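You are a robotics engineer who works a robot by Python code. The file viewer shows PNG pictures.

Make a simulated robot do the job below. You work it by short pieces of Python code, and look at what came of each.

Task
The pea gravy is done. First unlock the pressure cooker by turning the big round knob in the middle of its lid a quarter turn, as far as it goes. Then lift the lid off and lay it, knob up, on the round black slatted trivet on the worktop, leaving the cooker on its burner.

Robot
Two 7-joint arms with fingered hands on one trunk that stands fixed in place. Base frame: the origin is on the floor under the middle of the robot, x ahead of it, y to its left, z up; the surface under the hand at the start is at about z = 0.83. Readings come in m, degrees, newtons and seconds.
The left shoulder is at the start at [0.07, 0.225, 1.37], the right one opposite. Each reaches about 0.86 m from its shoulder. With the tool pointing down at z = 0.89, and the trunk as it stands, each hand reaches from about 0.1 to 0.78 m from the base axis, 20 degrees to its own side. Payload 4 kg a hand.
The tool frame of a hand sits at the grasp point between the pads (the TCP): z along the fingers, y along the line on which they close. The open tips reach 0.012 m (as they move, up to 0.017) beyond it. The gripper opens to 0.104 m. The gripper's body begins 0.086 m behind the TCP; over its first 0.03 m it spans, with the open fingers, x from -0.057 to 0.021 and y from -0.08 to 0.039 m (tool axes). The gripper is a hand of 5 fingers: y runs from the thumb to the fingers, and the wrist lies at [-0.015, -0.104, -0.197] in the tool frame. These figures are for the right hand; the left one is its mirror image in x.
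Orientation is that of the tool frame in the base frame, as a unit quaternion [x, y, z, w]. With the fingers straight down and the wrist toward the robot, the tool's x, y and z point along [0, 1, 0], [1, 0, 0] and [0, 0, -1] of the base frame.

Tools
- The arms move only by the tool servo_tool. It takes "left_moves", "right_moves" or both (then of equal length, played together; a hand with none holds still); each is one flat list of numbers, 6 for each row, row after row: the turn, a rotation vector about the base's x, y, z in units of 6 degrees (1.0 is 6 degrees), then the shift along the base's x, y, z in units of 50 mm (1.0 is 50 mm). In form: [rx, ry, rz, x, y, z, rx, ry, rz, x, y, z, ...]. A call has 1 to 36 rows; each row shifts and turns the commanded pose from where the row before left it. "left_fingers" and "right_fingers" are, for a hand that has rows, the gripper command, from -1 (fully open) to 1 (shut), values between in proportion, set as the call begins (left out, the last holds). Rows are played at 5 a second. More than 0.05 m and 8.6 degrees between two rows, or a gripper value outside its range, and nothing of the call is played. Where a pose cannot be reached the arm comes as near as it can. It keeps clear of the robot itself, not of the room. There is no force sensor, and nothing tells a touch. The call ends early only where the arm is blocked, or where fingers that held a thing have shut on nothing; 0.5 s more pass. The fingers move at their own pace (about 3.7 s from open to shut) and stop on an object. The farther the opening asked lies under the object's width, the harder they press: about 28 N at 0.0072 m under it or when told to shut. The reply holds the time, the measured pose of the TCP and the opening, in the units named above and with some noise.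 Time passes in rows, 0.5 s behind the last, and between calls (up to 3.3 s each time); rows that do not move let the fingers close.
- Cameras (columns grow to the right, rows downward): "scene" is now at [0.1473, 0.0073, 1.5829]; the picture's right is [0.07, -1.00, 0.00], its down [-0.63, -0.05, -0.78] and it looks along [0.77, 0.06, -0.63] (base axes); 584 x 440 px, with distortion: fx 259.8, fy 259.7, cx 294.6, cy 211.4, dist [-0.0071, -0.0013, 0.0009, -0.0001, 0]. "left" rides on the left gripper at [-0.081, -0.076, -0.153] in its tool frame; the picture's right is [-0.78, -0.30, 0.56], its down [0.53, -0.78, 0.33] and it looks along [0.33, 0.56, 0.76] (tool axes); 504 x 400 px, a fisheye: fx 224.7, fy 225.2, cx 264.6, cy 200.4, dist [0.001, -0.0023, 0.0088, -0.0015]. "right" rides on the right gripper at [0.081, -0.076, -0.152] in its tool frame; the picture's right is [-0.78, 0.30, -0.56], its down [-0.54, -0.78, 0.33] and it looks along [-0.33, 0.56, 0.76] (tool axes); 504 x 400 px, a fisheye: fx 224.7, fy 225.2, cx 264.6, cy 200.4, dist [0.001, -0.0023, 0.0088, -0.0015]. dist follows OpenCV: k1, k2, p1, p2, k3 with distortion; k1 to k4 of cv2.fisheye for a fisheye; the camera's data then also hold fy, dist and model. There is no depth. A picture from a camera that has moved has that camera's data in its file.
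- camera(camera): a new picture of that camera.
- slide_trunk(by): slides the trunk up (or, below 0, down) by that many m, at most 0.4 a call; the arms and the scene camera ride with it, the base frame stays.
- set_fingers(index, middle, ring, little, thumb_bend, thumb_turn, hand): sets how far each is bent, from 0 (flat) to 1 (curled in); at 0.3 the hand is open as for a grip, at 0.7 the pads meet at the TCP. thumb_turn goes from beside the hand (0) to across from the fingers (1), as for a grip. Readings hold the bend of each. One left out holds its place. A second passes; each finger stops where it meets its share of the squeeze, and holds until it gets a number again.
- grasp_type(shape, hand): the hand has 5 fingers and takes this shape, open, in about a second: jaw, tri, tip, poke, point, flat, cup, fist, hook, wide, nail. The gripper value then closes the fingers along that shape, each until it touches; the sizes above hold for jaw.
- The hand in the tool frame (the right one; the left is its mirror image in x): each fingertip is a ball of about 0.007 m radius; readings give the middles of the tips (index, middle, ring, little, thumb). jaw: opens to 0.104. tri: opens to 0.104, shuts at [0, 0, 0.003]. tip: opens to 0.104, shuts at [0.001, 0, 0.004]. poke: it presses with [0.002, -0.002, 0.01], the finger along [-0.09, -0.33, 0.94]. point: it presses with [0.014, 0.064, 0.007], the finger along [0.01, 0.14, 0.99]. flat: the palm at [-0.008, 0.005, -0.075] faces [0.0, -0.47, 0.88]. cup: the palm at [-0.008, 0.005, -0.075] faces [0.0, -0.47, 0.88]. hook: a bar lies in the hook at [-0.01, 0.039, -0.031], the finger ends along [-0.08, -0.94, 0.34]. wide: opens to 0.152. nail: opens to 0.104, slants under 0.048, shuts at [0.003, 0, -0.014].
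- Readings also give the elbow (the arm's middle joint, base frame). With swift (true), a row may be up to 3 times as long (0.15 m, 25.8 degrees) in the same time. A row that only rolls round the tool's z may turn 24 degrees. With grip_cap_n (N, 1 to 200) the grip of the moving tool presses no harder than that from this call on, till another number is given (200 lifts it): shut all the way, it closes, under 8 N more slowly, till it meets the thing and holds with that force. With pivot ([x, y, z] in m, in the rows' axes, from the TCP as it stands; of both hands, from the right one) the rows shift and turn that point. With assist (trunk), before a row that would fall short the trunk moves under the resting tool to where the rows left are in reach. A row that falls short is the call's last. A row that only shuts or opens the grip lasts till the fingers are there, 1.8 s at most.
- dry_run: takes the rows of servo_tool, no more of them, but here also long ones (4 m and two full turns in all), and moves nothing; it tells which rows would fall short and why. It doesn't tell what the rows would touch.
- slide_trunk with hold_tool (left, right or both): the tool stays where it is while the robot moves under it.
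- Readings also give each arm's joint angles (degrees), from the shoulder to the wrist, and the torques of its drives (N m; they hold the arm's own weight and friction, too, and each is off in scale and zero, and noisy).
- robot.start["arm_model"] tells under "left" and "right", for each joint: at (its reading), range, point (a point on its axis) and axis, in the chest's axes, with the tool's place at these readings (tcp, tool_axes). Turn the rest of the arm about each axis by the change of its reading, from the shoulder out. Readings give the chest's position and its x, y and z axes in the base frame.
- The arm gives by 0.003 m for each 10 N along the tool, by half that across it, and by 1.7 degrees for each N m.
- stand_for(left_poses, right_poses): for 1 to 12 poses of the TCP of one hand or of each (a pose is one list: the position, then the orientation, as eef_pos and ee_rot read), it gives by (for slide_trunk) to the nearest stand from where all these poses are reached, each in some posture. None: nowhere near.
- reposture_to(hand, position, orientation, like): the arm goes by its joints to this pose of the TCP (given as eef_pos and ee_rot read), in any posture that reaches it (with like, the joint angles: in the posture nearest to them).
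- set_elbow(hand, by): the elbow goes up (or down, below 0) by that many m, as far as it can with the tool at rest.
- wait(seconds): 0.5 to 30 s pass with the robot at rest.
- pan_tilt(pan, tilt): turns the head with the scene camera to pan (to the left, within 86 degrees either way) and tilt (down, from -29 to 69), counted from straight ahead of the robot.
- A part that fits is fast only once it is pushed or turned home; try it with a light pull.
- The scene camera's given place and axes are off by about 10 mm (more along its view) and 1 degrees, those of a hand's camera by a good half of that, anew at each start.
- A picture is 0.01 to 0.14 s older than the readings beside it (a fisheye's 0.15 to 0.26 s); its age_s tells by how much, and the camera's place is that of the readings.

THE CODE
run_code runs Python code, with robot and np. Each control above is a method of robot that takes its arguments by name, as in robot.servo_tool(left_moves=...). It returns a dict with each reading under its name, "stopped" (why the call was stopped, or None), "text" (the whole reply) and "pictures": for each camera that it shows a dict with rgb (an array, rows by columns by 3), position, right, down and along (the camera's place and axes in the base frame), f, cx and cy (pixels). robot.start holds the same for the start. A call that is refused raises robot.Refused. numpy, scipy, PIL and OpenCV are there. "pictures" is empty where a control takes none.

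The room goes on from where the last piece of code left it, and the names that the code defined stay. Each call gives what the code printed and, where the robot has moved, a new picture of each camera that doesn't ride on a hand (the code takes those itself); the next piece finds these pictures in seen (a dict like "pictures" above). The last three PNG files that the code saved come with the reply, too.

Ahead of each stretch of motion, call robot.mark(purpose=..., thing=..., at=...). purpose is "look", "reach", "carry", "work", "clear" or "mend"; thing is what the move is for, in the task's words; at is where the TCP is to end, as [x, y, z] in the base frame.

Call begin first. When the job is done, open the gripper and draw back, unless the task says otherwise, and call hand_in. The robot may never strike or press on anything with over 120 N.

Request:
begin()

```text
The code runs in /workdir/runs/start0.
t: 0.0
left_eef_pos: [0.5429, 0.3194, 1.3918]
left_ee_rot: [0.707, 0.707, -0.001, 0.001]
left_gripper_width: 0.1035
left_shape: jaw
left_bend: [0.3, 0.3, 0.3, 0.3, 0.3, 0.97]
left_fingertips: [[-0.0062, 0.058, 0.0029], [0.0113, 0.0592, 0.0034], [0.0278, 0.0593, 0.0001], [0.043, 0.0569, -0.0186], [0.0001, -0.0585, 0.0018]]
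left_joint angles: [103.6, 60.8, -67.4, 100.1, 79.3, -93.7, 36.8]
left_joint torques: [13.99, -2.37, 6.39, -1.3, -0.48, 0.63, 0.13]
left_elbow: [0.2402, 0.5022, 1.4186]
right_eef_pos: [0.4935, -0.1648, 1.452]
right_ee_rot: [0.707, 0.707, 0.0, 0.0]
right_gripper_width: 0.1039
right_shape: jaw
right_bend: [0.3, 0.3, 0.3, 0.3, 0.3, 0.97]
right_fingertips: [[0.0064, 0.0572, 0.0024], [-0.0109, 0.0585, 0.0032], [-0.0284, 0.0586, 0.0004], [-0.0431, 0.0565, -0.0194], [0.0003, -0.059, 0.0025]]
right_joint angles: [111.0, 40.1, -63.5, 103.7, -98.5, 108.2, -120.6]
right_joint torques: [19.31, -2.44, 4.19, -1.85, -0.5, -0.28, -0.02]
right_elbow: [0.3118, -0.4238, 1.474]
trunk travel left (down, up): [-0.865, 0.075]
chest position: [0.0009, -0.0002, 1.3698]
chest axes: [[1.0, 0.0, -0.0002], [0.0, 1.0, -0.0001], [0.0002, 0.0001, 1.0]]
head pan, tilt: [4.2, 39.2]
at 0 s; pictures: scene
```

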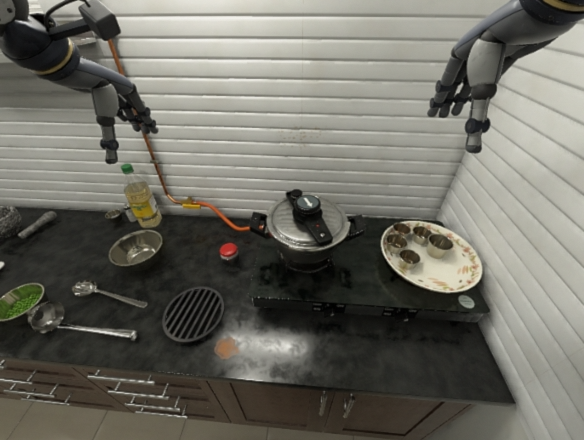

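```python
import numpy as np, cv2
from PIL import Image
s=robot.start
print(s.keys())
print(s['arm_model'])
p=robot.camera(camera='scene')['pictures']['scene']
print({k:v for k,v in p.items() if k!='rgb'})
P0=p
def crop(p,x0,y0,x1,y1,k,name):
    im=Image.fromarray(p['rgb']).crop((x0,y0,x1,y1)).resize(((x1-x0)*k,(y1-y0)*k),Image.BICUBIC); im.save(name)
crop(p,240,170,380,290,8,'a.png')
for h in ['left','right']:
    q=robot.camera(camera=h)['pictures'][h]
    print({k:v for k,v in q.items() if k!='rgb'})
    crop(q,0,0,504,400,2,h+'.png')
    globals()['H0'+h]=q
```

```text
dict_keys(['stopped', 'text', 't', 'left_eef_pos', 'left_ee_rot', 'left_gripper_width', 'left_shape', 'left_bend', 'left_fingertips', 'left_joint angles', 'left_joint torques', 'left_elbow', 'right_eef_pos', 'right_ee_rot', 'right_gripper_width', 'right_shape', 'right_bend', 'right_fingertips', 'right_joint angles', 'right_joint torques', 'right_elbow', 'trunk travel left (down, up)', 'chest position', 'chest axes', 'head pan, tilt', 'pictures', 'arm_model'])
{'left': {'at': [103.58, 60.83, -67.45, 100.1, 79.35, -93.72, 36.75], 'range': [[-66.0, 170.0], [-23.0, 147.0], [-147.0, 147.0], [2.0, 144.0], [-164.0, 164.0], [-115.0, 115.0], [-172.0, 172.0]], 'point': [[0.0697, 0.1549, 0.0001], [0.0697, 0.2249, 0.0001], [0.1166, 0.3113, 0.0114], [0.2399, 0.504, 0.0491], [0.3112, 0.4605, 0.1063], [0.4377, 0.3348, 0.2187], [0.4708, 0.3347, 0.1748]], 'axis': [[0.0, -1.0, -0.0001], [-0.2349, -0.0001, 0.972], [-0.4738, -0.8732, -0.1146], [0.5425, -0.1869, -0.819], [-0.5999, 0.5964, -0.5334], [-0.4777, -0.8017, -0.3592], [-0.6016, 0.0006, 0.7988]], 'slides': [False, False, False, False, False, False, False], 'tcp': [0.5421, 0.3196, 0.0215], 'tool_axes': [[-0.0003, 1.0, -0.001], [1.0, 0.0003, -0.0003], [-0.0003, -0.001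, -1.0]]}, 'right': {'at': [111.0, 40.11, -63.47, 103.7, -98.48, 108.21, -120.62], 'range': [[-66.0, 170.0], [-23.0, 147.0], [-147.0, 147.0], [2.0, 144.0], [-164.0, 164.0], [-115.0, 115.0], [-172.0, 172.0]], 'point': [[0.0697, -0.1551, 0.0001], [0.0697, -0.2251, 0.0001], [0.1404, -0.2889, 0.0272], [0.3129, -0.424, 0.103], [0.3482, -0.3522, 0.165], [0.3899, -0.1799, 0.279], [0.423, -0.1799, 0.2351]], 'axis': [[0.0, -1.0, -0.0001], [0.3586, 0.0001, -0.9335], [0.714, -0.6442, 0.2742], [-0.5895, -0.3417, 0.732], [0.198, 0.8174, 0.541], [-0.6877, 0.5091, -0.5175], [0.6016, 0.0006, -0.7988]], 'slides': [False, False, False, False, False, False, False], 'tcp': [0.4943, -0.1648, 0.0818], 'tool_axes': [[-0.0006, 1.0, 0.0003], [1.0, 0.0006, -0.0003], [-0.0003, 0.0003, -1.0]]}}
{'position': array([0.1473, 0.0073, 1.5829]), 'right': array([ 7.350e-02, -9.973e-01,  1.000e-04]), 'down': array([-0.6303, -0.0465, -0.775 ]), 'along': array([ 0.7729,  0.0569, -0.632 ]), 'f': 259.8, 'cx': 294.6, 'cy': 211.4, 'fy': 259.7, 'dist': array([-0.0071, -0.0013,  0.0009, -0.0001,  0.    ]), 'model': 'radial', 'age_s': 0.046}
{'position': array([0.4649, 0.2378, 1.5455]), 'right': array([-0.2976, -0.777 , -0.5548]), 'down': array([-0.7768,  0.5349, -0.3323]), 'along': array([ 0.5549,  0.3321, -0.7627]), 'f': 224.7, 'cx': 264.6, 'cy': 200.4, 'fy': 225.2, 'dist': array([ 0.001 , -0.0023,  0.0088, -0.0015]), 'model': 'fisheye', 'age_s': 0.207}
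{'position': array([ 0.4189, -0.0833,  1.6046]), 'right': array([ 0.2969, -0.7758,  0.5569]), 'down': array([-0.7762, -0.5357, -0.3324]), 'along': array([ 0.5562, -0.3336, -0.7613]), 'f': 224.7, 'cx': 264.6, 'cy': 200.4, 'fy': 225.2, 'dist': array([ 0.001 , -0.0023,  0.0088, -0.0015]), 'model': 'fisheye', 'age_s': 0.205}
at 0 s; pictures: a.png, left.png, right.png
```

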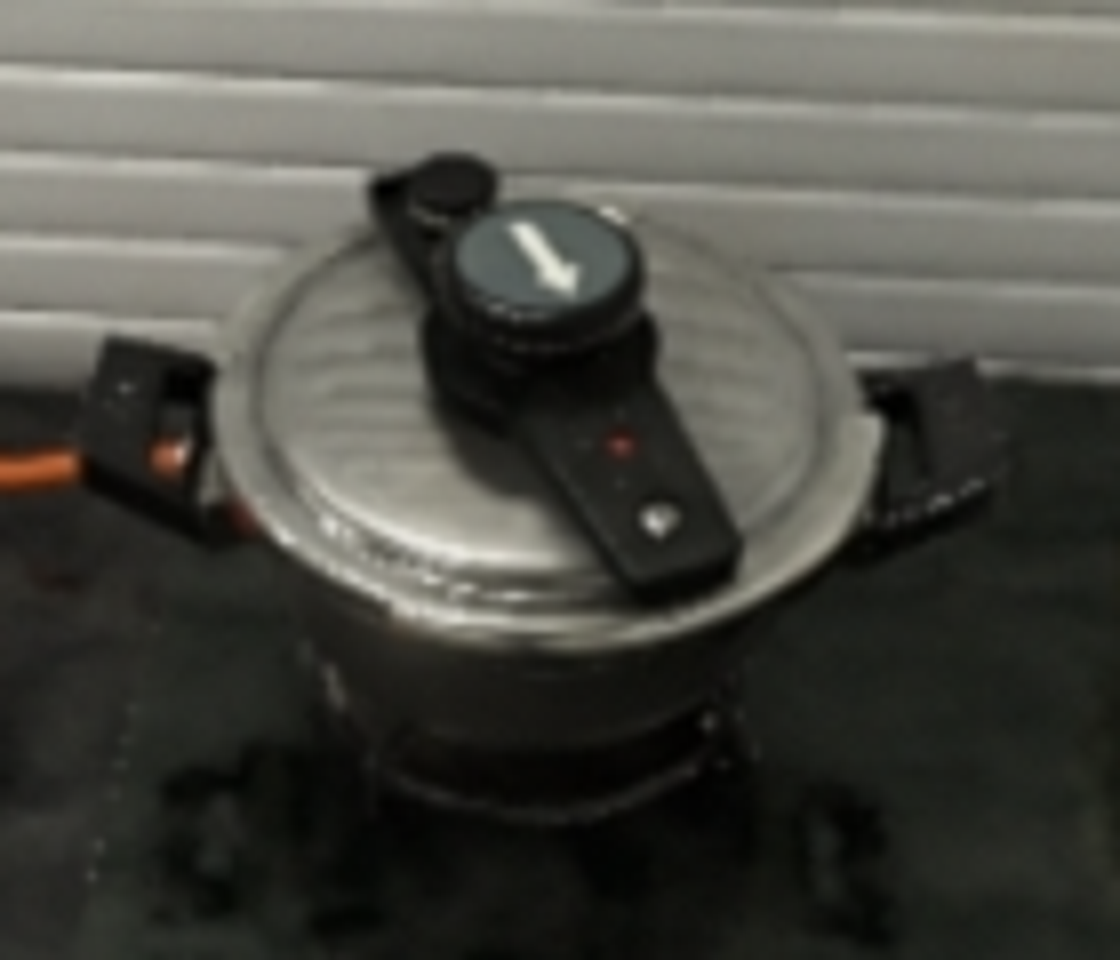

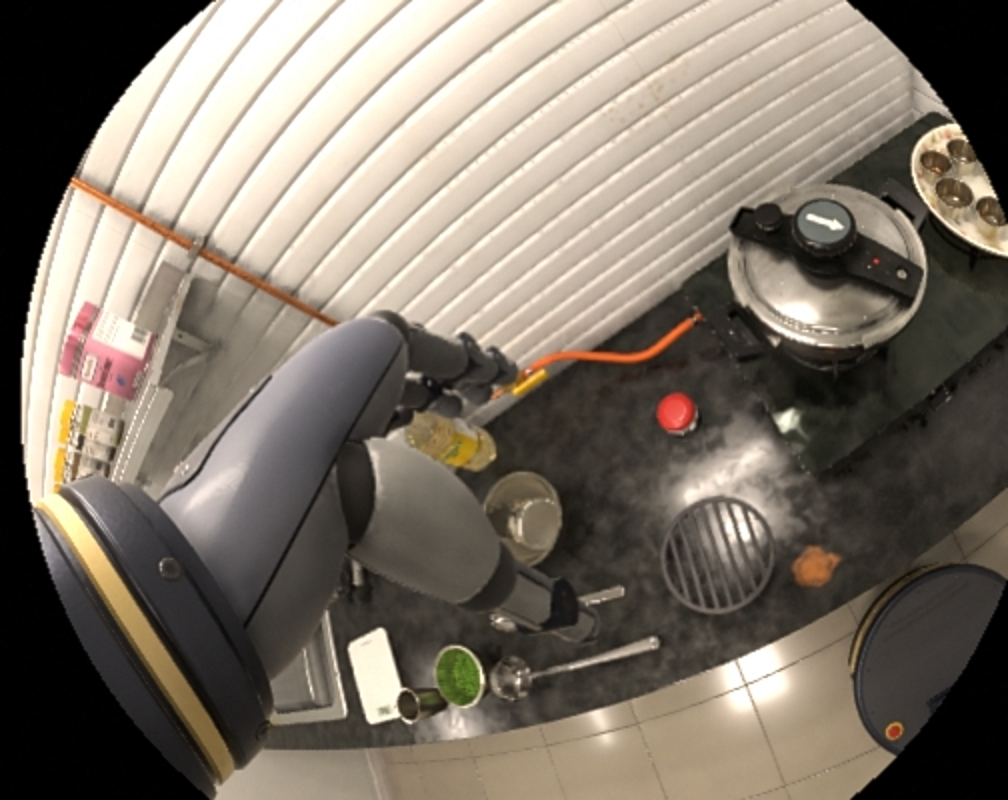

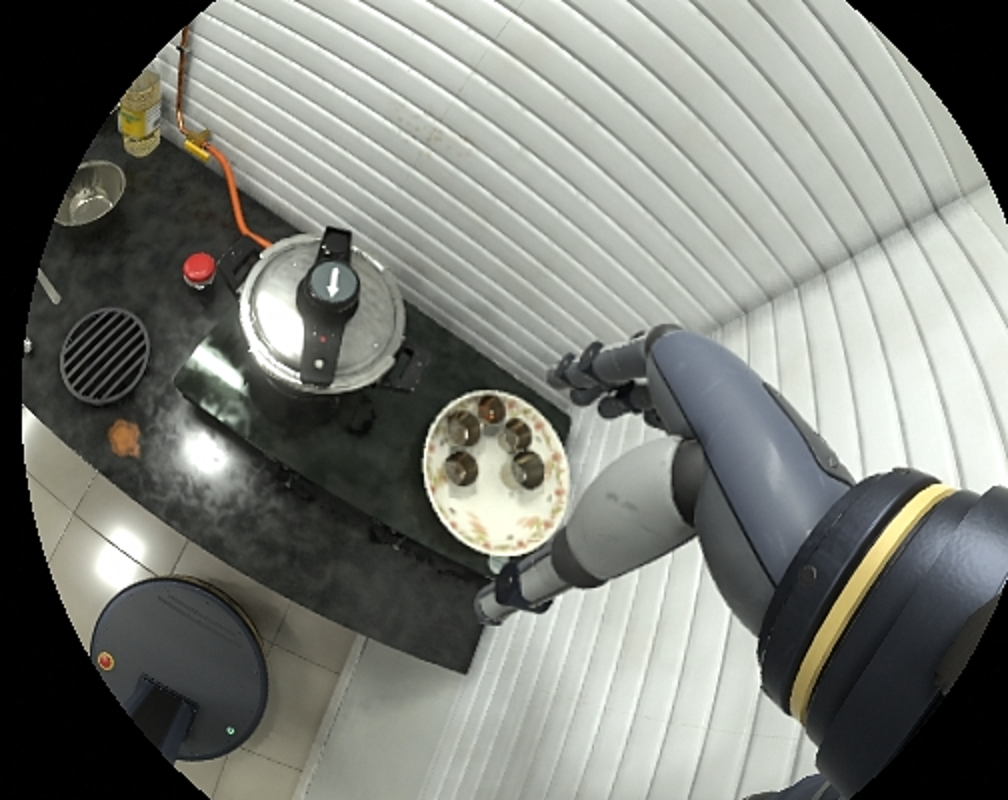

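```python
def avg(cam,n=6):
    ps=[robot.camera(camera=cam)['pictures'][cam] for _ in range(n)]
    p=dict(ps[0]); p['rgb']=np.mean([q['rgb'].astype(float) for q in ps],0).round().astype(np.uint8)
    for k in ['position','right','down','along']: p[k]=np.mean([q[k] for q in ps],0)
    return p
S0=avg('scene');L0=avg('left');R0=avg('right')
def crop(p,x0,y0,x1,y1,k,name,g=1.0):
    a=(255*(p['rgb']/255.)**g).astype(np.uint8)
    im=Image.fromarray(a).crop((x0,y0,x1,y1)).resize(((x1-x0)*k,(y1-y0)*k),Image.BICUBIC); im.save(name)
crop(S0,240,170,380,290,8,'a.png',.6)
crop(L0,350,75,480,195,8,'b.png',.6)
crop(R0,100,100,220,220,8,'c.png',.6)
```

```text
at 0 s; pictures: a.png, b.png, c.png
```

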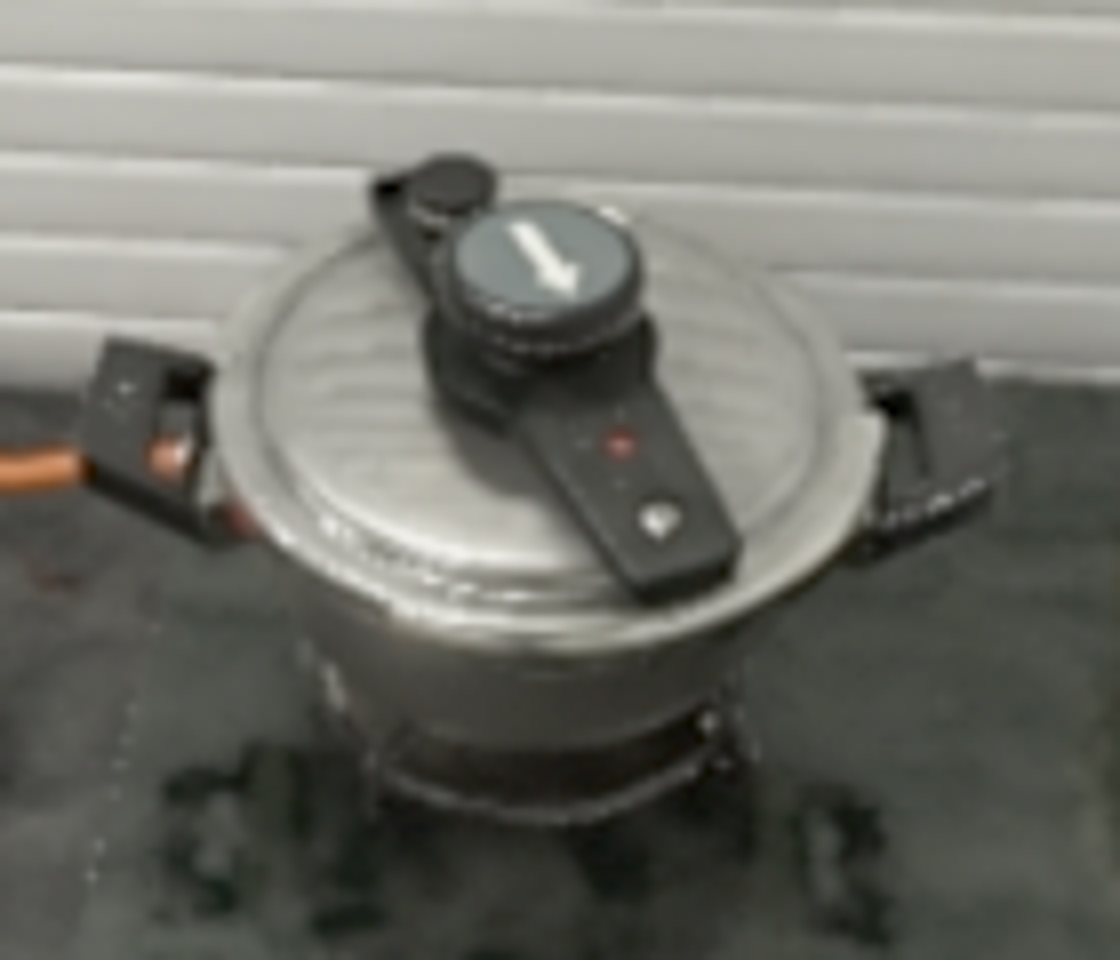

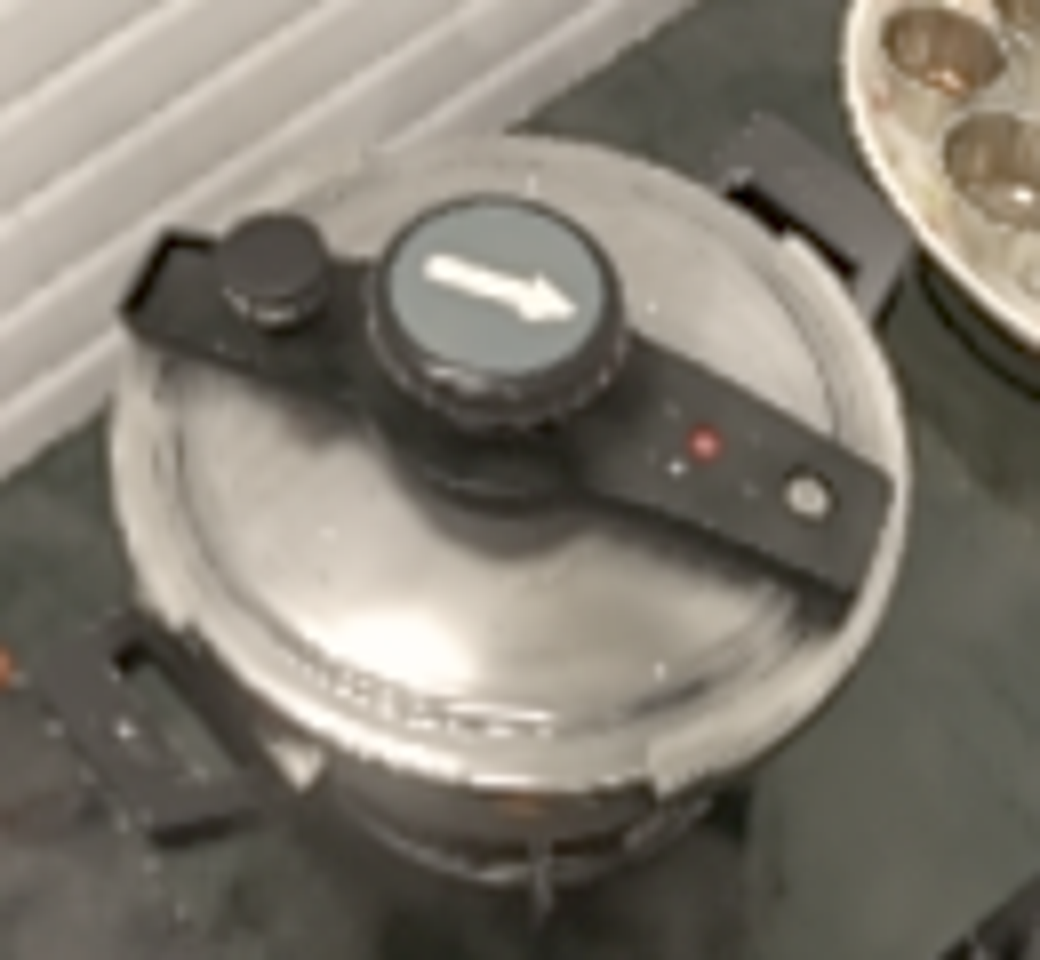

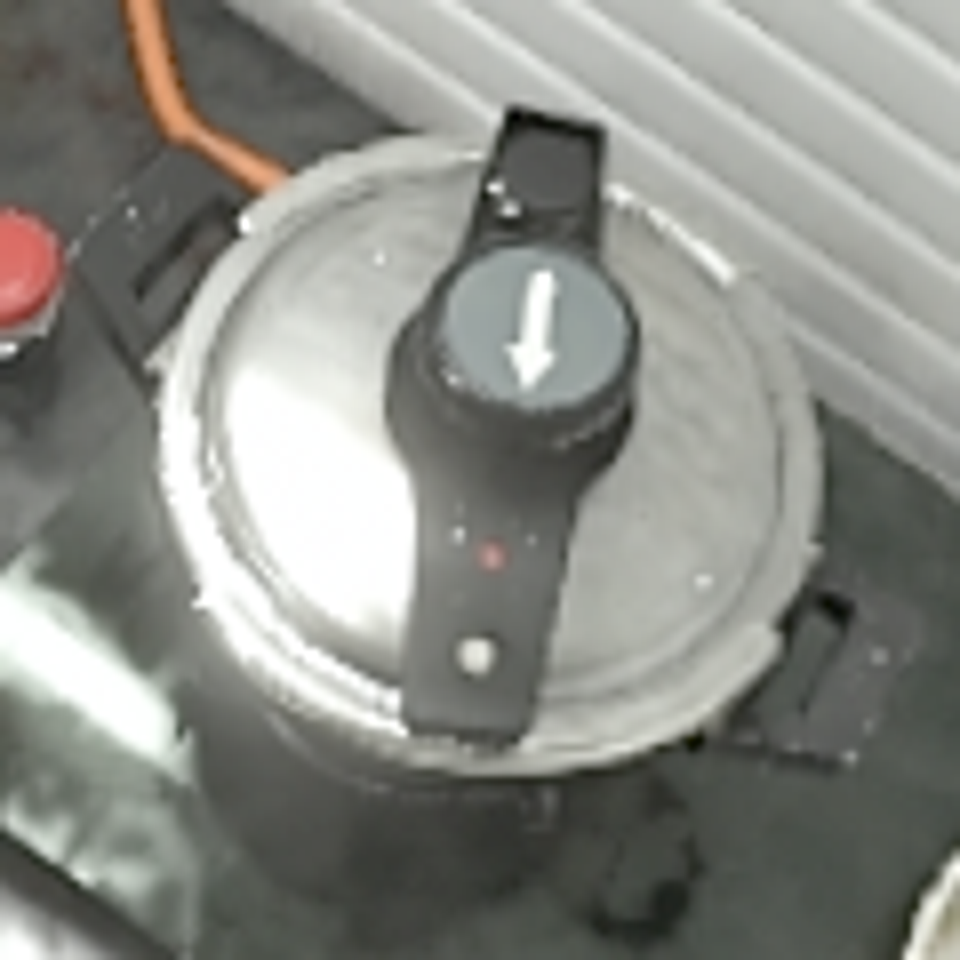

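```python
from scipy.spatial.transform import Rotation as Rot
from scipy.optimize import least_squares
def Kof(p): return np.array([[p['f'],0,p['cx']],[0,p['fy'],p['cy']],[0,0,1.]])
def Rof(p): 
    M=np.array([p['right'],p['down'],p['along']]).T
    u,_,v=np.linalg.svd(M); return u@v
def ray(p,uv):
    uv=np.array(uv,float).reshape(1,1,2)
    if p['model']=='fisheye':
        x=(uv[0,0,0]-p['cx'])/p['f'];y=(uv[0,0,1]-p['cy'])/p['fy']
        td=np.hypot(x,y);k=p['dist'];t=td
        for _ in range(20): t=td/(1+k[0]*t**2+k[1]*t**4+k[2]*t**6+k[3]*t**8)
        d=np.array([x/td*np.sin(t),y/td*np.sin(t),np.cos(t)])
    else:
        n=cv2.undistortPoints(uv,Kof(p),np.array(p['dist']))[0,0]; d=np.array([n[0],n[1],1]);d/=np.linalg.norm(d)
    return np.array(p['position']),Rof(p)@d
def proj(p,X):
    X=np.atleast_2d(np.array(X,float)); c=(X-p['position'])@Rof(p)
    if p['model']=='fisheye':
        r=np.hypot(c[:,0],c[:,1]);t=np.arctan2(r,c[:,2]);k=p['dist']
        td=t*(1+k[0]*t**2+k[1]*t**4+k[2]*t**6+k[3]*t**8)
        return np.c_[p['cx']+p['f']*td*c[:,0]/r,p['cy']+p['fy']*td*c[:,1]/r]
    return cv2.projectPoints(c,np.zeros(3),np.zeros(3),Kof(p),np.array(p['dist']))[0][:,0]
def tri(obs):
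    A=np.zeros((3,3));b=np.zeros(3)
    for p,uv in obs:
        o,d=ray(p,uv);M=np.eye(3)-np.outer(d,d);A+=M;b+=M@o
    X=np.linalg.solve(A,b)
    return X.round(4),[(proj(p,X)[0]-uv).round(1) for p,uv in obs]
def onz(p,uv,z):
    o,d=ray(p,uv);return o+d*(z-o[2])/d[2]
def un(x0,y0,k): return lambda u,v:np.array([x0+(u+.5)/k-.5,y0+(v+.5)/k-.5])
a=un(240,170,8);b=un(350,75,8);c=un(100,100,8)
F={'knob':[(542,257),(496,288),(535,326)],'tip':[(573,297),(579,311),(527,392)],'tail':[(517,226),(424,265),(544,270)],'red':[(621,443),(704,442),(491,554)],'rivet':[(659,519),(807,494),(477,654)],'valve':[(452,180),(272,255),(548,172)]}
for n,(u,v,w) in F.items():
    print(n,tri([(S0,a(*u)),(L0,b(*v)),(R0,c(*w))]),tri([(L0,b(*v)),(R0,c(*w))])[0])
crop(S0,140,230,270,370,7,'a.png',.6)
crop(L0,310,185,440,325,7,'b.png',.6)
crop(R0,10,110,140,250,7,'c.png',.6)
```

```text
knob (array([0.739 , 0.0146, 1.1367]), [array([-0.,  0.]), array([-0.4, -0.7]), array([-0.4,  0.6])]) [0.7391 0.0147 1.1365]
tip (array([0.717 , 0.0028, 1.1373]), [array([ 0.1, -0.2]), array([-0.5, -0.5]), array([-0.5,  0.7])]) [0.7168 0.0027 1.138 ]
tail (array([0.7594, 0.0246, 1.1355]), [array([-0.1, -0.1]), array([-0.4, -0.5]), array([-0.3,  0.6])]) [0.7591 0.0247 1.1361]
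red (array([ 0.6825, -0.015 ,  1.1016]), [array([-0.3, -0.2]), array([-0.7, -1. ]), array([-0.5,  1.3])]) [ 0.6819 -0.0142  1.1033]
rivet (array([ 0.6534, -0.0292,  1.0963]), [array([ 0.1, -0.7]), array([-0.9, -0.6]), array([-0.7,  1.6])]) [ 0.6526 -0.0286  1.1001]
valve (array([0.8021, 0.0506, 1.124 ]), [array([0.1, 0.1]), array([-0.4, -0.6]), array([-0.5,  0.3])]) [0.8026 0.0503 1.1231]
at 0 s; pictures: a.png, b.png, c.png
```

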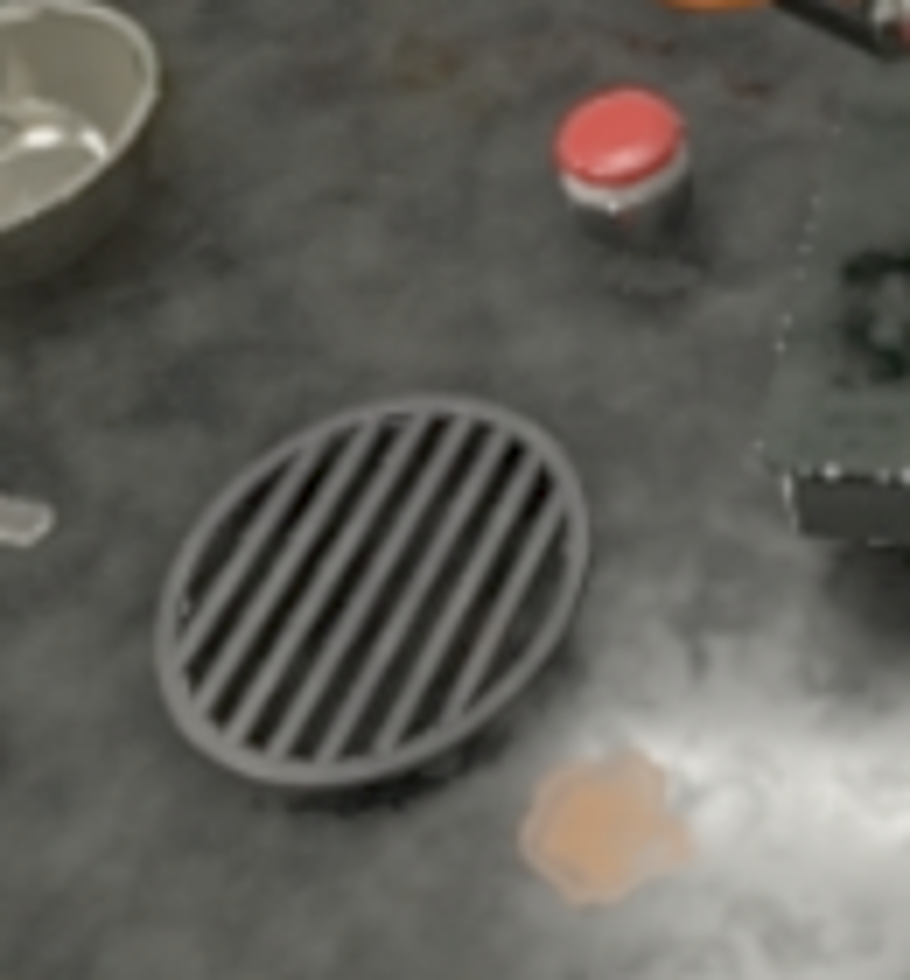

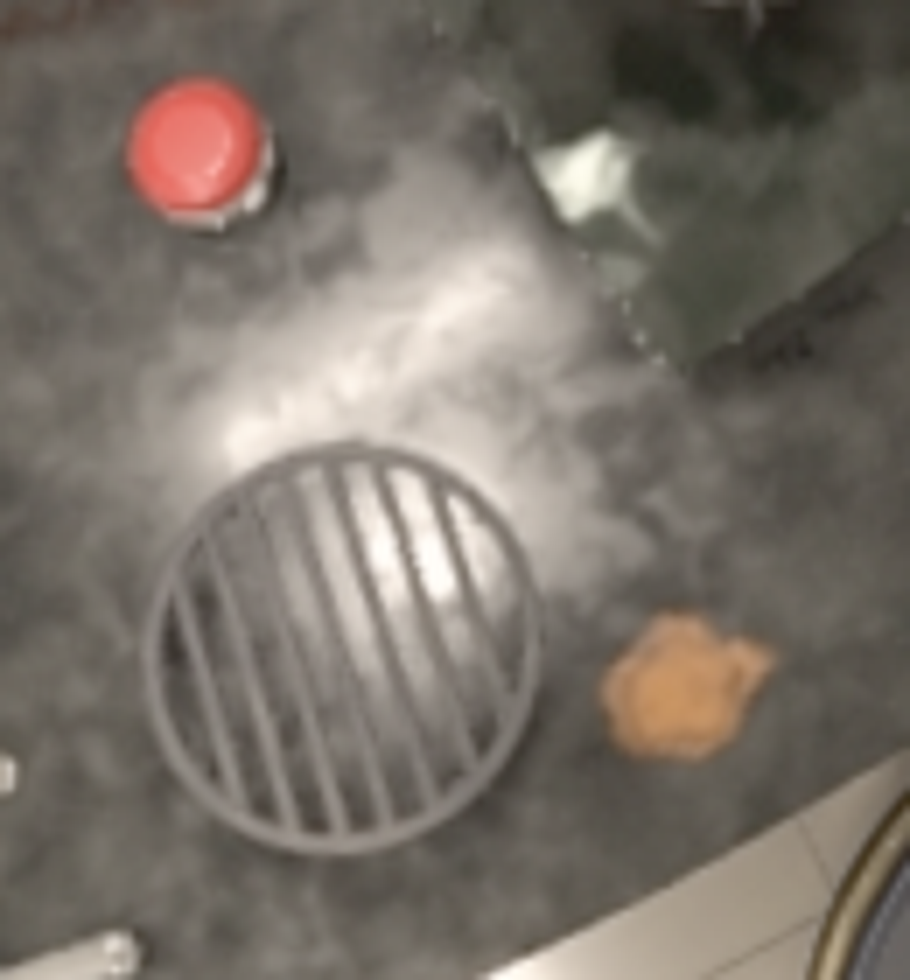

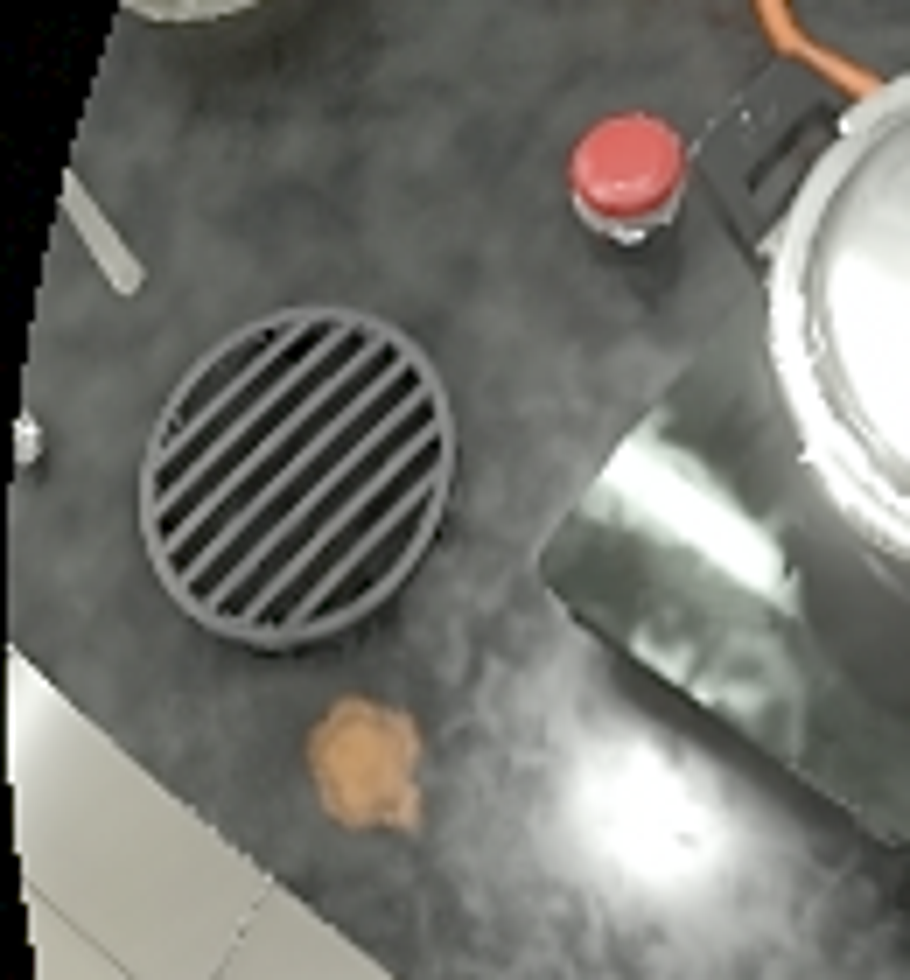

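```python
a2=un(140,230,7);b2=un(310,185,7);c2=un(10,110,7)
print('stain',tri([(S0,a2(598,830)),(L0,b2(675,692)),(R0,c2(362,760))]))
print('stain tip',tri([(S0,a2(692,850)),(L0,b2(772,658)),(R0,c2(416,830))]))
print('jar',tri([(S0,a2(619,130)),(L0,b2(193,143)),(R0,c2(628,160))]))
print('stove corner',tri([(S0,a2(765,465)),(L0,b2(675,370)),(R0,c2(537,575))]))
def fitc(obs,x0):
    def f(x):
        return [np.linalg.norm(onz(p,uv,x[2])[:2]-x[:2])-x[3] for p,uv in obs]
    r=least_squares(f,x0);return r.x.round(4),np.std(r.fun).round(4)
tS=[(430,396),(530,428),(587,530),(540,665),(440,750),(310,785),(200,745),(157,640),(205,515),(310,428)]
tL=[(345,442),(480,495),(541,640),(485,790),(335,855),(200,795),(145,660),(200,510)]
tR=[(320,307),(415,350),(455,455),(400,585),(275,645),(175,595),(142,500),(200,365)]
print('trivet',fitc([(S0,a2(*u)) for u in tS]+[(L0,b2(*u)) for u in tL]+[(R0,c2(*u)) for u in tR],[.5,.3,.85,.1]))
lS=[(215,400),(250,510),(350,600),(540,655),(730,620),(850,510),(860,390),(780,280),(280,270)]
lL=[(110,450),(150,595),(300,735),(520,790),(760,755),(870,630),(910,470),(850,300),(700,180),(540,135)]
lR=[(160,430),(200,580),(330,720),(500,775),(680,735),(820,490),(800,360),(700,245),(400,135),(280,180)]
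print('lid',fitc([(S0,a(*u)) for u in lS]+[(L0,b(*u)) for u in lL]+[(R0,c(*u)) for u in lR],[.73,.0,1.05,.1]))
kS=[(453,257),(542,203),(632,258),(545,311)]
kL=[(388,288),(496,202),(605,290),(498,376)]
kR=[(441,326),(535,246),(629,328),(535,407)]
print('knob gray',fitc([(S0,a(*u)) for u in kS]+[(L0,b(*u)) for u in kL]+[(R0,c(*u)) for u in kR],[.73,.0,1.13,.03]))
def overlay(p,box,k,name,curves,g=.6):
    x0,y0,x1,y1=box
    A=(255*(p['rgb']/255.)**g).astype(np.uint8)
    im=np.array(Image.fromarray(A).crop(box).resize(((x1-x0)*k,(y1-y0)*k),Image.BICUBIC))
    cols=[(255,0,0),(0,255,0),(0,128,255),(255,255,0),(255,0,255),(0,255,255)]
    for i,C in enumerate(curves):
        uv=(proj(p,C)-[x0,y0]+.5)*k-.5
        for u in uv: cv2.circle(im,(int(round(u[0])),int(round(u[1]))),1 if len(C)>10 else 4,cols[i%6],-1)
    Image.fromarray(im).save(name)
def circ(x,y,z,r,n=72):
    t=np.linspace(0,2*np.pi,n,endpoint=False);return np.c_[x+r*np.cos(t),y+r*np.sin(t),np.full(n,z)]
cv=[circ(.739,.0146,1.132,.036),circ(.739,.0146,1.118,.036),circ(.739,.0146,1.095,.044)]
overlay(S0,(280,180,340,240),16,'a.png',cv,.45)
overlay(L0,(380,90,440,150),16,'b.png',cv,.45)
overlay(R0,(135,115,195,175),16,'c.png',cv,.45)
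```

```text
stain (array([0.4584, 0.2255, 0.8204]), [array([ 0.8, -0.9]), array([-1.3, -1.8]), array([-1.6,  2.2])])
stain tip (array([0.449 , 0.1817, 0.8284]), [array([ 1.4, -0.3]), array([-1.2, -1.8]), array([-1.9,  1.4])])
jar (array([0.7755, 0.2955, 0.8806]), [array([0.3, 0.3]), array([-0.6, -1.3]), array([-1. ,  0.6])])
stove corner (array([0.5655, 0.1689, 0.9182]), [array([ 0.7, -0.4]), array([-1.2, -1.7]), array([-1.5,  1.7])])
trivet (array([0.549 , 0.3471, 0.8373, 0.0906]), np.float64(0.0046))
lid (array([0.7392, 0.0146, 1.0724, 0.1246]), np.float64(0.0048))
knob gray (array([0.7395, 0.0148, 1.1373, 0.0313]), np.float64(0.0015))
at 0 s; pictures: a.png, b.png, c.png
```

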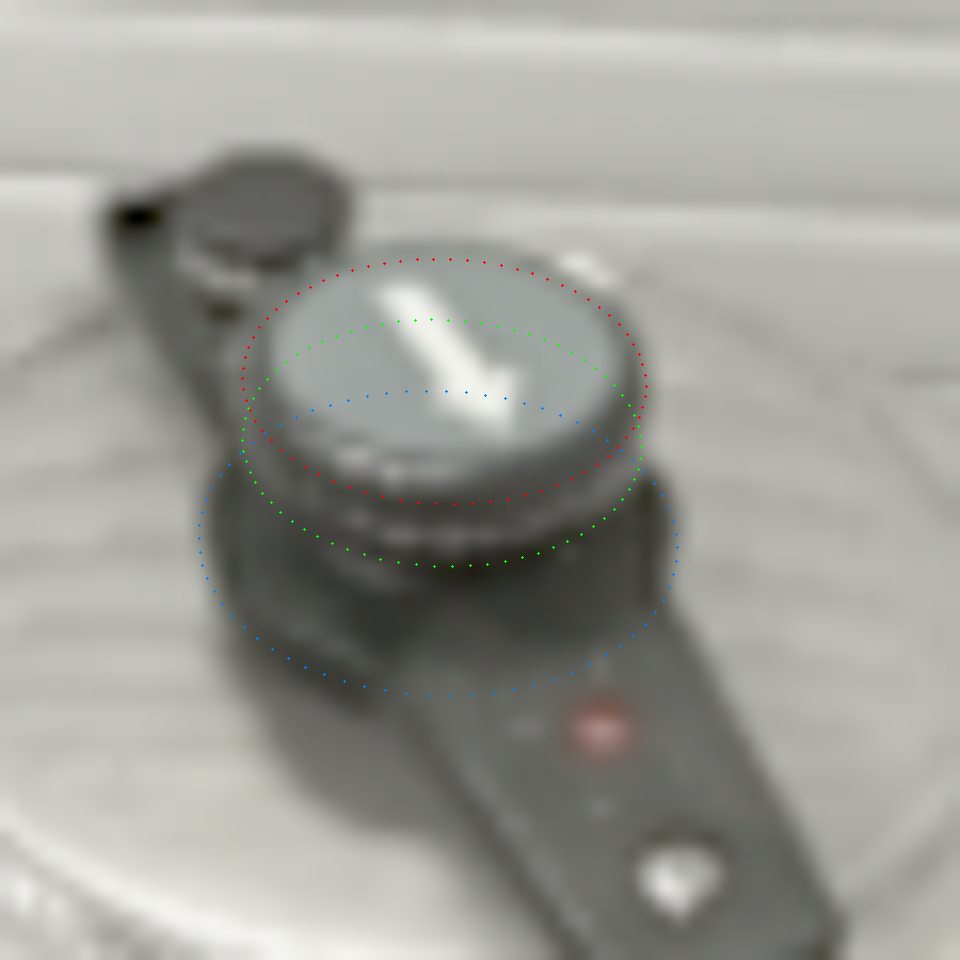

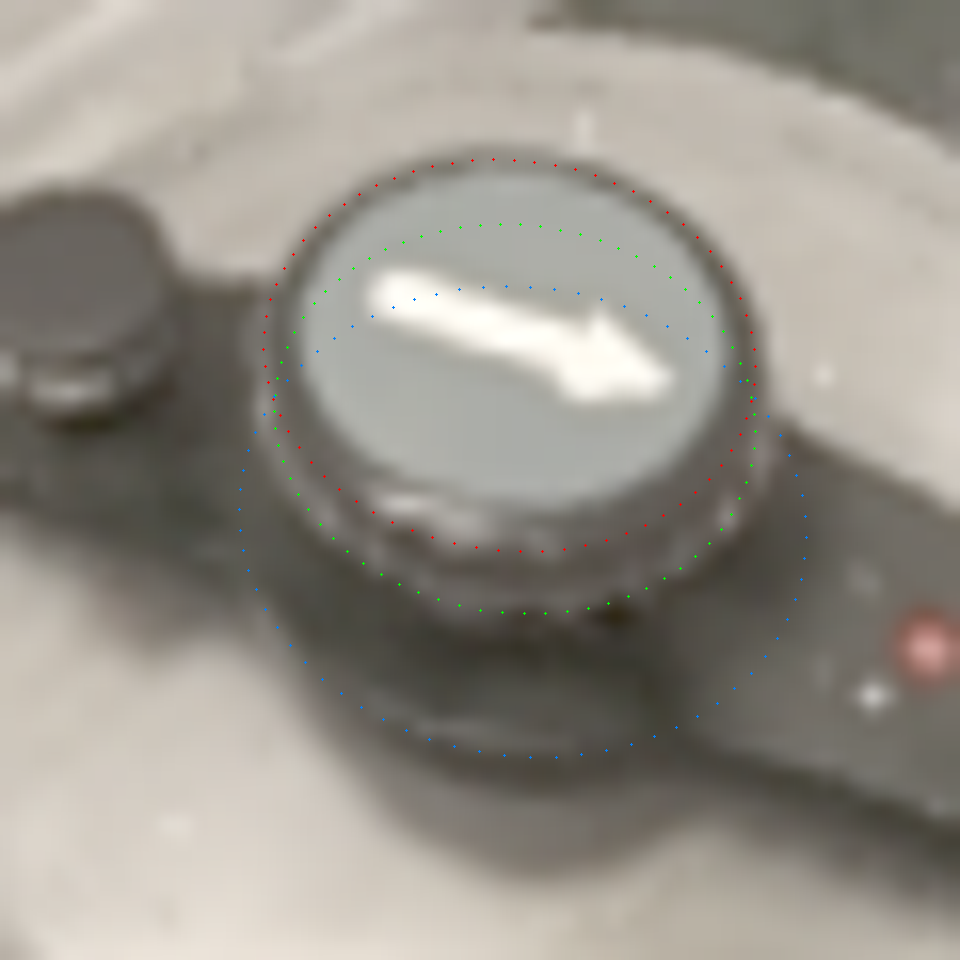

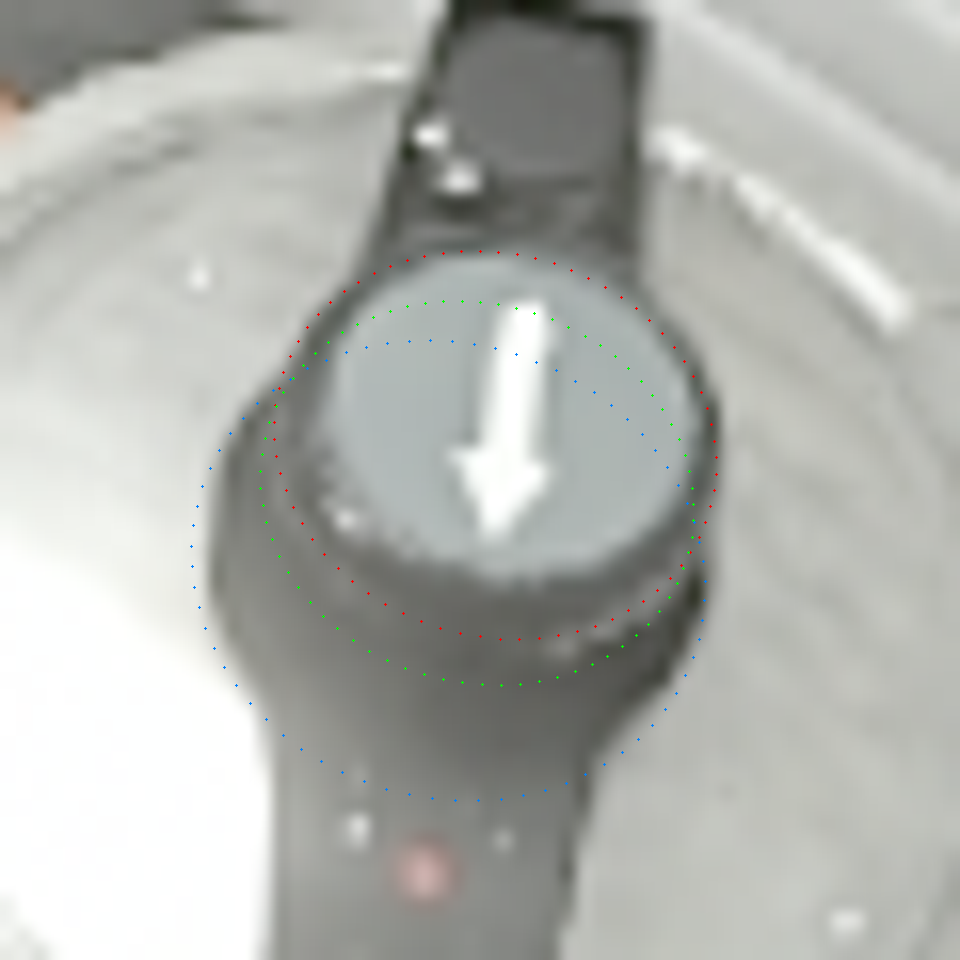

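```python
Rdown=Rot.from_matrix(np.array([[0,1,0],[1,0,0],[0,0,-1.]]).T)
def ori(yaw,pitch=0,roll=0):
    # pitch>0: fingers point forward (wrist further back); roll: about closing line
    return Rot.from_euler('z',yaw,degrees=True)*Rot.from_euler('x',roll,degrees=True)*Rot.from_euler('y',-pitch,degrees=True)*Rdown
def rows_from(poses,p0,R0_):
    out=[]
    for p,R in poses:
        out+=list(np.degrees((R*R0_.inv()).as_rotvec())/6)+list((np.array(p)-p0)/.05)
        p0=np.array(p);R0_=R
    return [float(x) for x in out]
def lin(p0,Ra,p1,Rb,n):
    rv=(Rb*Ra.inv()).as_rotvec()
    return [(np.array(p0)+(np.array(p1)-p0)*t,Rot.from_rotvec(rv*t)*Ra) for t in np.arange(1,n+1)/n]
pL=np.array(s['left_eef_pos']);RL=Rot.from_quat(s['left_ee_rot'])
K=np.array([.739,.0146,1.125])
for y0 in [-100,-85,-70,-55,-40]:
    poses=lin(pL,RL,K+[0,0,.08],ori(y0),3)+[(K,ori(y0))]+[(K,ori(y0+d)) for d in range(10,101,10)]+[(K+[0,0,.07],ori(y0+100))]
    r=robot.dry_run(left_moves=rows_from(poses,pL,RL))
    print(y0,r['text'])
```

```text
-100 left hand would fall short: row 3, 4, 5, 6, 7, 8 (row 3: the arm is stretched; short by 0.069 m and 16.0 degrees; another posture of the arm reaches the last pose; with assist the robot looks for a place from which the rows are in reach)
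left fingertips at the last pose, as now bent (base frame): [[0.797, 0.009, 1.191], [0.798, 0.026, 1.19], [0.799, 0.043, 1.194], [0.796, 0.058, 1.213], [0.68, 0.015, 1.192]]
-85 left hand would fall short: row 3, 4, 5, 6 (row 3: the arm is stretched; short by 0.044 m and 9.0 degrees; another posture of the arm reaches the last pose; with assist the robot looks for a place from which the rows are in reach)
left fingertips at the last pose, as now bent (base frame): [[0.796, 0.024, 1.191], [0.793, 0.041, 1.19], [0.789, 0.058, 1.194], [0.782, 0.071, 1.213], [0.682, 0.0, 1.192]]
-70 left hand would fall short: row 3, 4, 5 (row 3: the arm is stretched; short by 0.017 m and 3.0 degrees; another posture of the arm reaches the last pose; with assist the robot looks for a place from which the rows are in reach)
left fingertips at the last pose, as now bent (base frame): [[0.792, 0.039, 1.191], [0.784, 0.054, 1.19], [0.776, 0.069, 1.194], [0.766, 0.081, 1.213], [0.687, -0.015, 1.192]]
-55 left hand would fall short: row 14, 15 (row 14: the arm is stretched; short by 0.001 m and 3.0 degrees; no clear posture reaches the last pose from here; it does with the tool turned by [0.0, -30.0, 0.0] degrees about the base axes; with assist the robot looks for a place from which the rows are in reach)
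left fingertips at the last pose, as now bent (base frame): [[0.784, 0.052, 1.191], [0.772, 0.064, 1.19], [0.761, 0.077, 1.194], [0.748, 0.086, 1.213], [0.697, -0.027, 1.192]]
-40 left hand would fall short: row 13, 14, 15 (row 13: the arm is stretched; short by 0.0 m and 8.0 degrees; no clear posture reaches the last pose from here; it does with the tool turned by [-15.0, -26.0, 0.0] degrees about the base axes; with assist the robot looks for a place from which the rows are in reach)
left fingertips at the last pose, as now bent (base frame): [[0.773, 0.062, 1.191], [0.758, 0.072, 1.19], [0.744, 0.081, 1.194], [0.73, 0.086, 1.213], [0.709, -0.036, 1.192]]
at 0 s; pictures: scene
```

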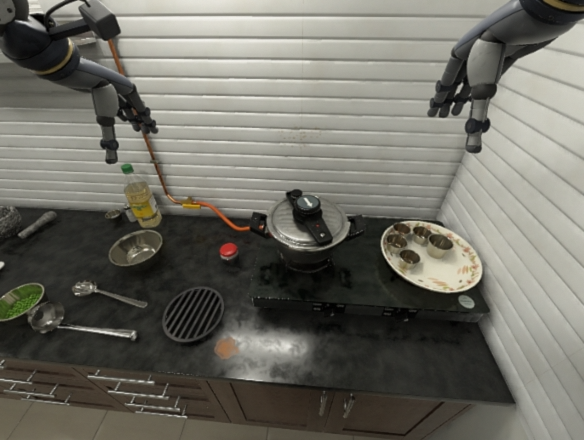

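```python
AM=s['arm_model']['left']
def fk(q,chest=np.array([0.0009,-0.0002,1.3698])):
    R=Rot.identity();t=np.zeros(3);pts=[]
    for i in range(7):
        ax=np.array(AM['axis'][i]);pt=np.array(AM['point'][i])
        pts.append(R.apply(pt)+t+chest)
        Ri=Rot.from_rotvec(ax/np.linalg.norm(ax)*np.radians(q[i]-AM['at'][i]))
        t=t+R.apply(pt-Ri.apply(pt));R=R*Ri
    return R.apply(AM['tcp'])+t+chest,R*Rot.from_matrix(np.array(AM['tool_axes']).T),pts
W=np.array([.015,-.104,-.197]);SH=np.array([.0706,.2247,1.37])
for pitch,roll in [(0,0),(6,20),(6,25),(8,20),(5,30),(0,30),(8,25)]:
    ys=np.arange(-130,60)
    d=np.array([np.linalg.norm(K+ori(y,pitch,roll).apply(W)-SH) for y in ys])
    print(pitch,roll,ys[d<.634][[0,-1]],ys[d<.625][[0,-1]],ori(0,pitch,roll).apply(W).round(3))
for (pitch,roll,y0) in [(6,25,-100),(6,25,-95),(6,20,-88)]:
    o=lambda y:ori(y,pitch,roll)
    poses=lin(pL,RL,K+[0,0,.07],o(y0),3)+[(K,o(y0))]+[(K,o(y0+d)) for d in range(10,101,10)]+[(K+[0,0,.07],o(y0+100))]
    poses+=lin(*poses[-1],np.array([.549,.347,1.15]),o(0),3)+[(np.array([.549,.347,1.0]),o(0)),(np.array([.549,.347,.89]),o(0))]
    r=robot.dry_run(left_moves=rows_from(poses,pL,RL))
    print(pitch,roll,y0,r['text'])
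```

```text
0 0 [-55  36] [-48  30] [-0.104  0.015  0.197]
6 20 [-92  14] [-88  10] [-0.124 -0.049  0.179]
6 25 [-99   9] [-95   5] [-0.124 -0.065  0.174]
8 20 [-91  16] [-87  12] [-0.13  -0.048  0.175]
5 30 [-106    4] [-102    0] [-0.121 -0.081  0.17 ]
0 30 [-110   -4] [-106   -8] [-0.104 -0.086  0.178]
8 25 [-98  12] [-94   8] [-0.13  -0.063  0.17 ]
6 25 -100 every row is in reach
left fingertips at the last pose, as now bent (base frame): [[0.607, 0.341, 0.89], [0.608, 0.356, 0.896], [0.608, 0.37, 0.907], [0.603, 0.376, 0.93], [0.49, 0.351, 0.882]]
6 25 -95 every row is in reach
left fingertips at the last pose, as now bent (base frame): [[0.607, 0.341, 0.89], [0.608, 0.356, 0.896], [0.608, 0.37, 0.907], [0.603, 0.376, 0.93], [0.49, 0.351, 0.882]]
6 20 -88 every row is in reach
left fingertips at the last pose, as now bent (base frame): [[0.607, 0.341, 0.89], [0.608, 0.357, 0.895], [0.608, 0.372, 0.905], [0.603, 0.379, 0.928], [0.49, 0.35, 0.882]]
at 0 s; pictures: scene
```

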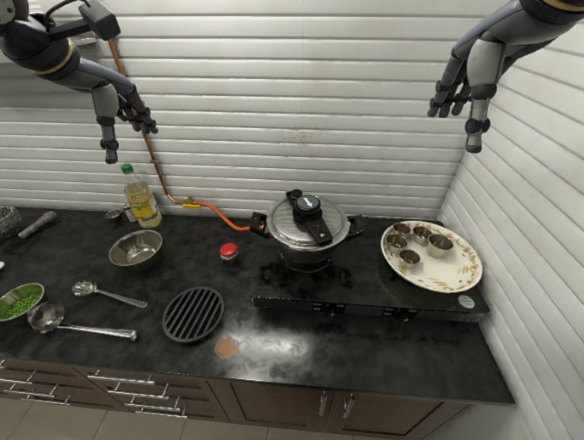

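```python
o=lambda y:ori(y,2,25)
cmd=[pL.copy(),RL]
LOG=[]
def ease(n):
    t=np.arange(1,n+1)/n; return 0.25*t+0.75*(3*t**2-2*t**3)
def play(poses,**kw):
    r=robot.servo_tool(left_moves=rows_from(poses,cmd[0],cmd[1]),**kw)
    cmd[0]=np.array(poses[-1][0]);cmd[1]=poses[-1][1]
    LOG.append((r,cmd[0].copy(),cmd[1]));show(r);return r
def show(r):
    R=Rot.from_quat(r['left_ee_rot'])
    print('t',r['t'],'stopped',r['stopped'],'pos',r['left_eef_pos'],'dpos',(np.array(r['left_eef_pos'])-cmd[0]).round(4),'drot',np.degrees((R*cmd[1].inv()).as_rotvec()).round(2),'w',r['left_gripper_width'])
    print(' q',r['left_joint angles'],'tau',r['left_joint torques'],'bend',r['left_bend'])
Y0=-96
pre=K+[0,0,.06]
rv=(o(Y0)*RL.inv()).as_rotvec()
ctrl=np.array([pre[0]-.03,pre[1]+.03,1.31])
poses=[((1-t)**2*pL+2*t*(1-t)*ctrl+t*t*pre,Rot.from_rotvec(rv*t)*RL) for t in ease(18)]
chk=poses+[(K,o(Y0))]+[(K,o(Y0+d)) for d in range(12,97,12)]+[(K+[0,0,.07],o(Y0+96))]
r=robot.dry_run(left_moves=rows_from(chk,pL,RL));print(r['text'])
if 'every row is in reach' in r['text']:
    robot.mark(purpose='reach',thing='big round knob of the pressure cooker lid',at=K.tolist())
    r=robot.grasp_type(shape='tri',hand='left');print(r['left_fingertips'],r['left_bend'])
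    r=play(poses,left_fingers=-1);print(r['text'])
    L1=avg('left');S1=avg('scene')
    crop(L1,0,0,504,400,2,'b.png',.7)
```

```text
every row is in reach
left fingertips at the last pose, as now bent (base frame): [[0.797, 0.01, 1.191], [0.798, 0.026, 1.197], [0.798, 0.039, 1.208], [0.795, 0.045, 1.232], [0.68, 0.017, 1.191]]
[[-0.0076, 0.0583, 0.0029], [0.0091, 0.0588, 0.0037], [0.0255, -0.0066, -0.0494], [0.0359, -0.0087, -0.0547], [0.0001, -0.0585, 0.0018]] [0.31, 0.3, 0.92, 0.92, 0.3, 0.97]
t 5.0 stopped None pos [0.7392, 0.0149, 1.1842] dpos [ 0.0002  0.0003 -0.0008] drot [-0.01  0.14 -0.26] w 0.102
 q [82.2, 7.6, -64.8, 36.9, 97.8, -65.2, -84.2] tau [23.72, -0.92, 4.66, 2.0, 0.46, 0.62, 0.15] bend [0.31, 0.3, 0.95, 0.96, 0.3, 0.97]
t: 5.0
left_eef_pos: [0.7392, 0.0149, 1.1842]
left_ee_rot: [0.975, -0.057, 0.214, 0.029]
left_gripper_width: 0.102
left_shape: tri
left_bend: [0.31, 0.3, 0.95, 0.96, 0.3, 0.97]
left_fingertips: [[-0.0076, 0.0583, 0.0029], [0.0091, 0.0588, 0.0037], [0.0249, -0.0078, -0.0546], [0.0374, -0.0078, -0.0616], [0.0001, -0.0605, 0.002]]
left_joint angles: [82.2, 7.6, -64.8, 36.9, 97.8, -65.2, -84.2]
left_joint torques: [23.72, -0.92, 4.66, 2.0, 0.46, 0.62, 0.15]
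left_elbow: [0.3979, 0.2508, 1.3334]
right_eef_pos: [0.4938, -0.1649, 1.4518]
right_ee_rot: [0.707, 0.707, 0.0, 0.0]
right_gripper_width: 0.1039
right_shape: jaw
right_bend: [0.3, 0.3, 0.3, 0.3, 0.3, 0.97]
right_fingertips: [[0.0064, 0.0572, 0.0024], [-0.0109, 0.0585, 0.0032], [-0.0284, 0.0586, 0.0004], [-0.0431, 0.0565, -0.0194], [0.0003, -0.059, 0.0025]]
right_joint angles: [111.3, 39.9, -63.4, 103.2, -98.4, 108.4, -120.8]
right_joint torques: [18.94, -2.32, 4.39, -2.19, -0.48, -0.28, -0.03]
right_elbow: [0.3151, -0.4258, 1.4727]
left joints allow a turn about the tool's z of: [10.0, -180.0]
trunk travel left (down, up): [-0.865, 0.075]
chest position: [0.0003, 0.0004, 1.3664]
chest axes: [[1.0, 0.0, -0.0002], [0.0, 1.0, 0.0001], [0.0002, -0.0001, 1.0]]
head pan, tilt: [4.2, 39.2]
at 5 s; pictures: scene, b.png
```

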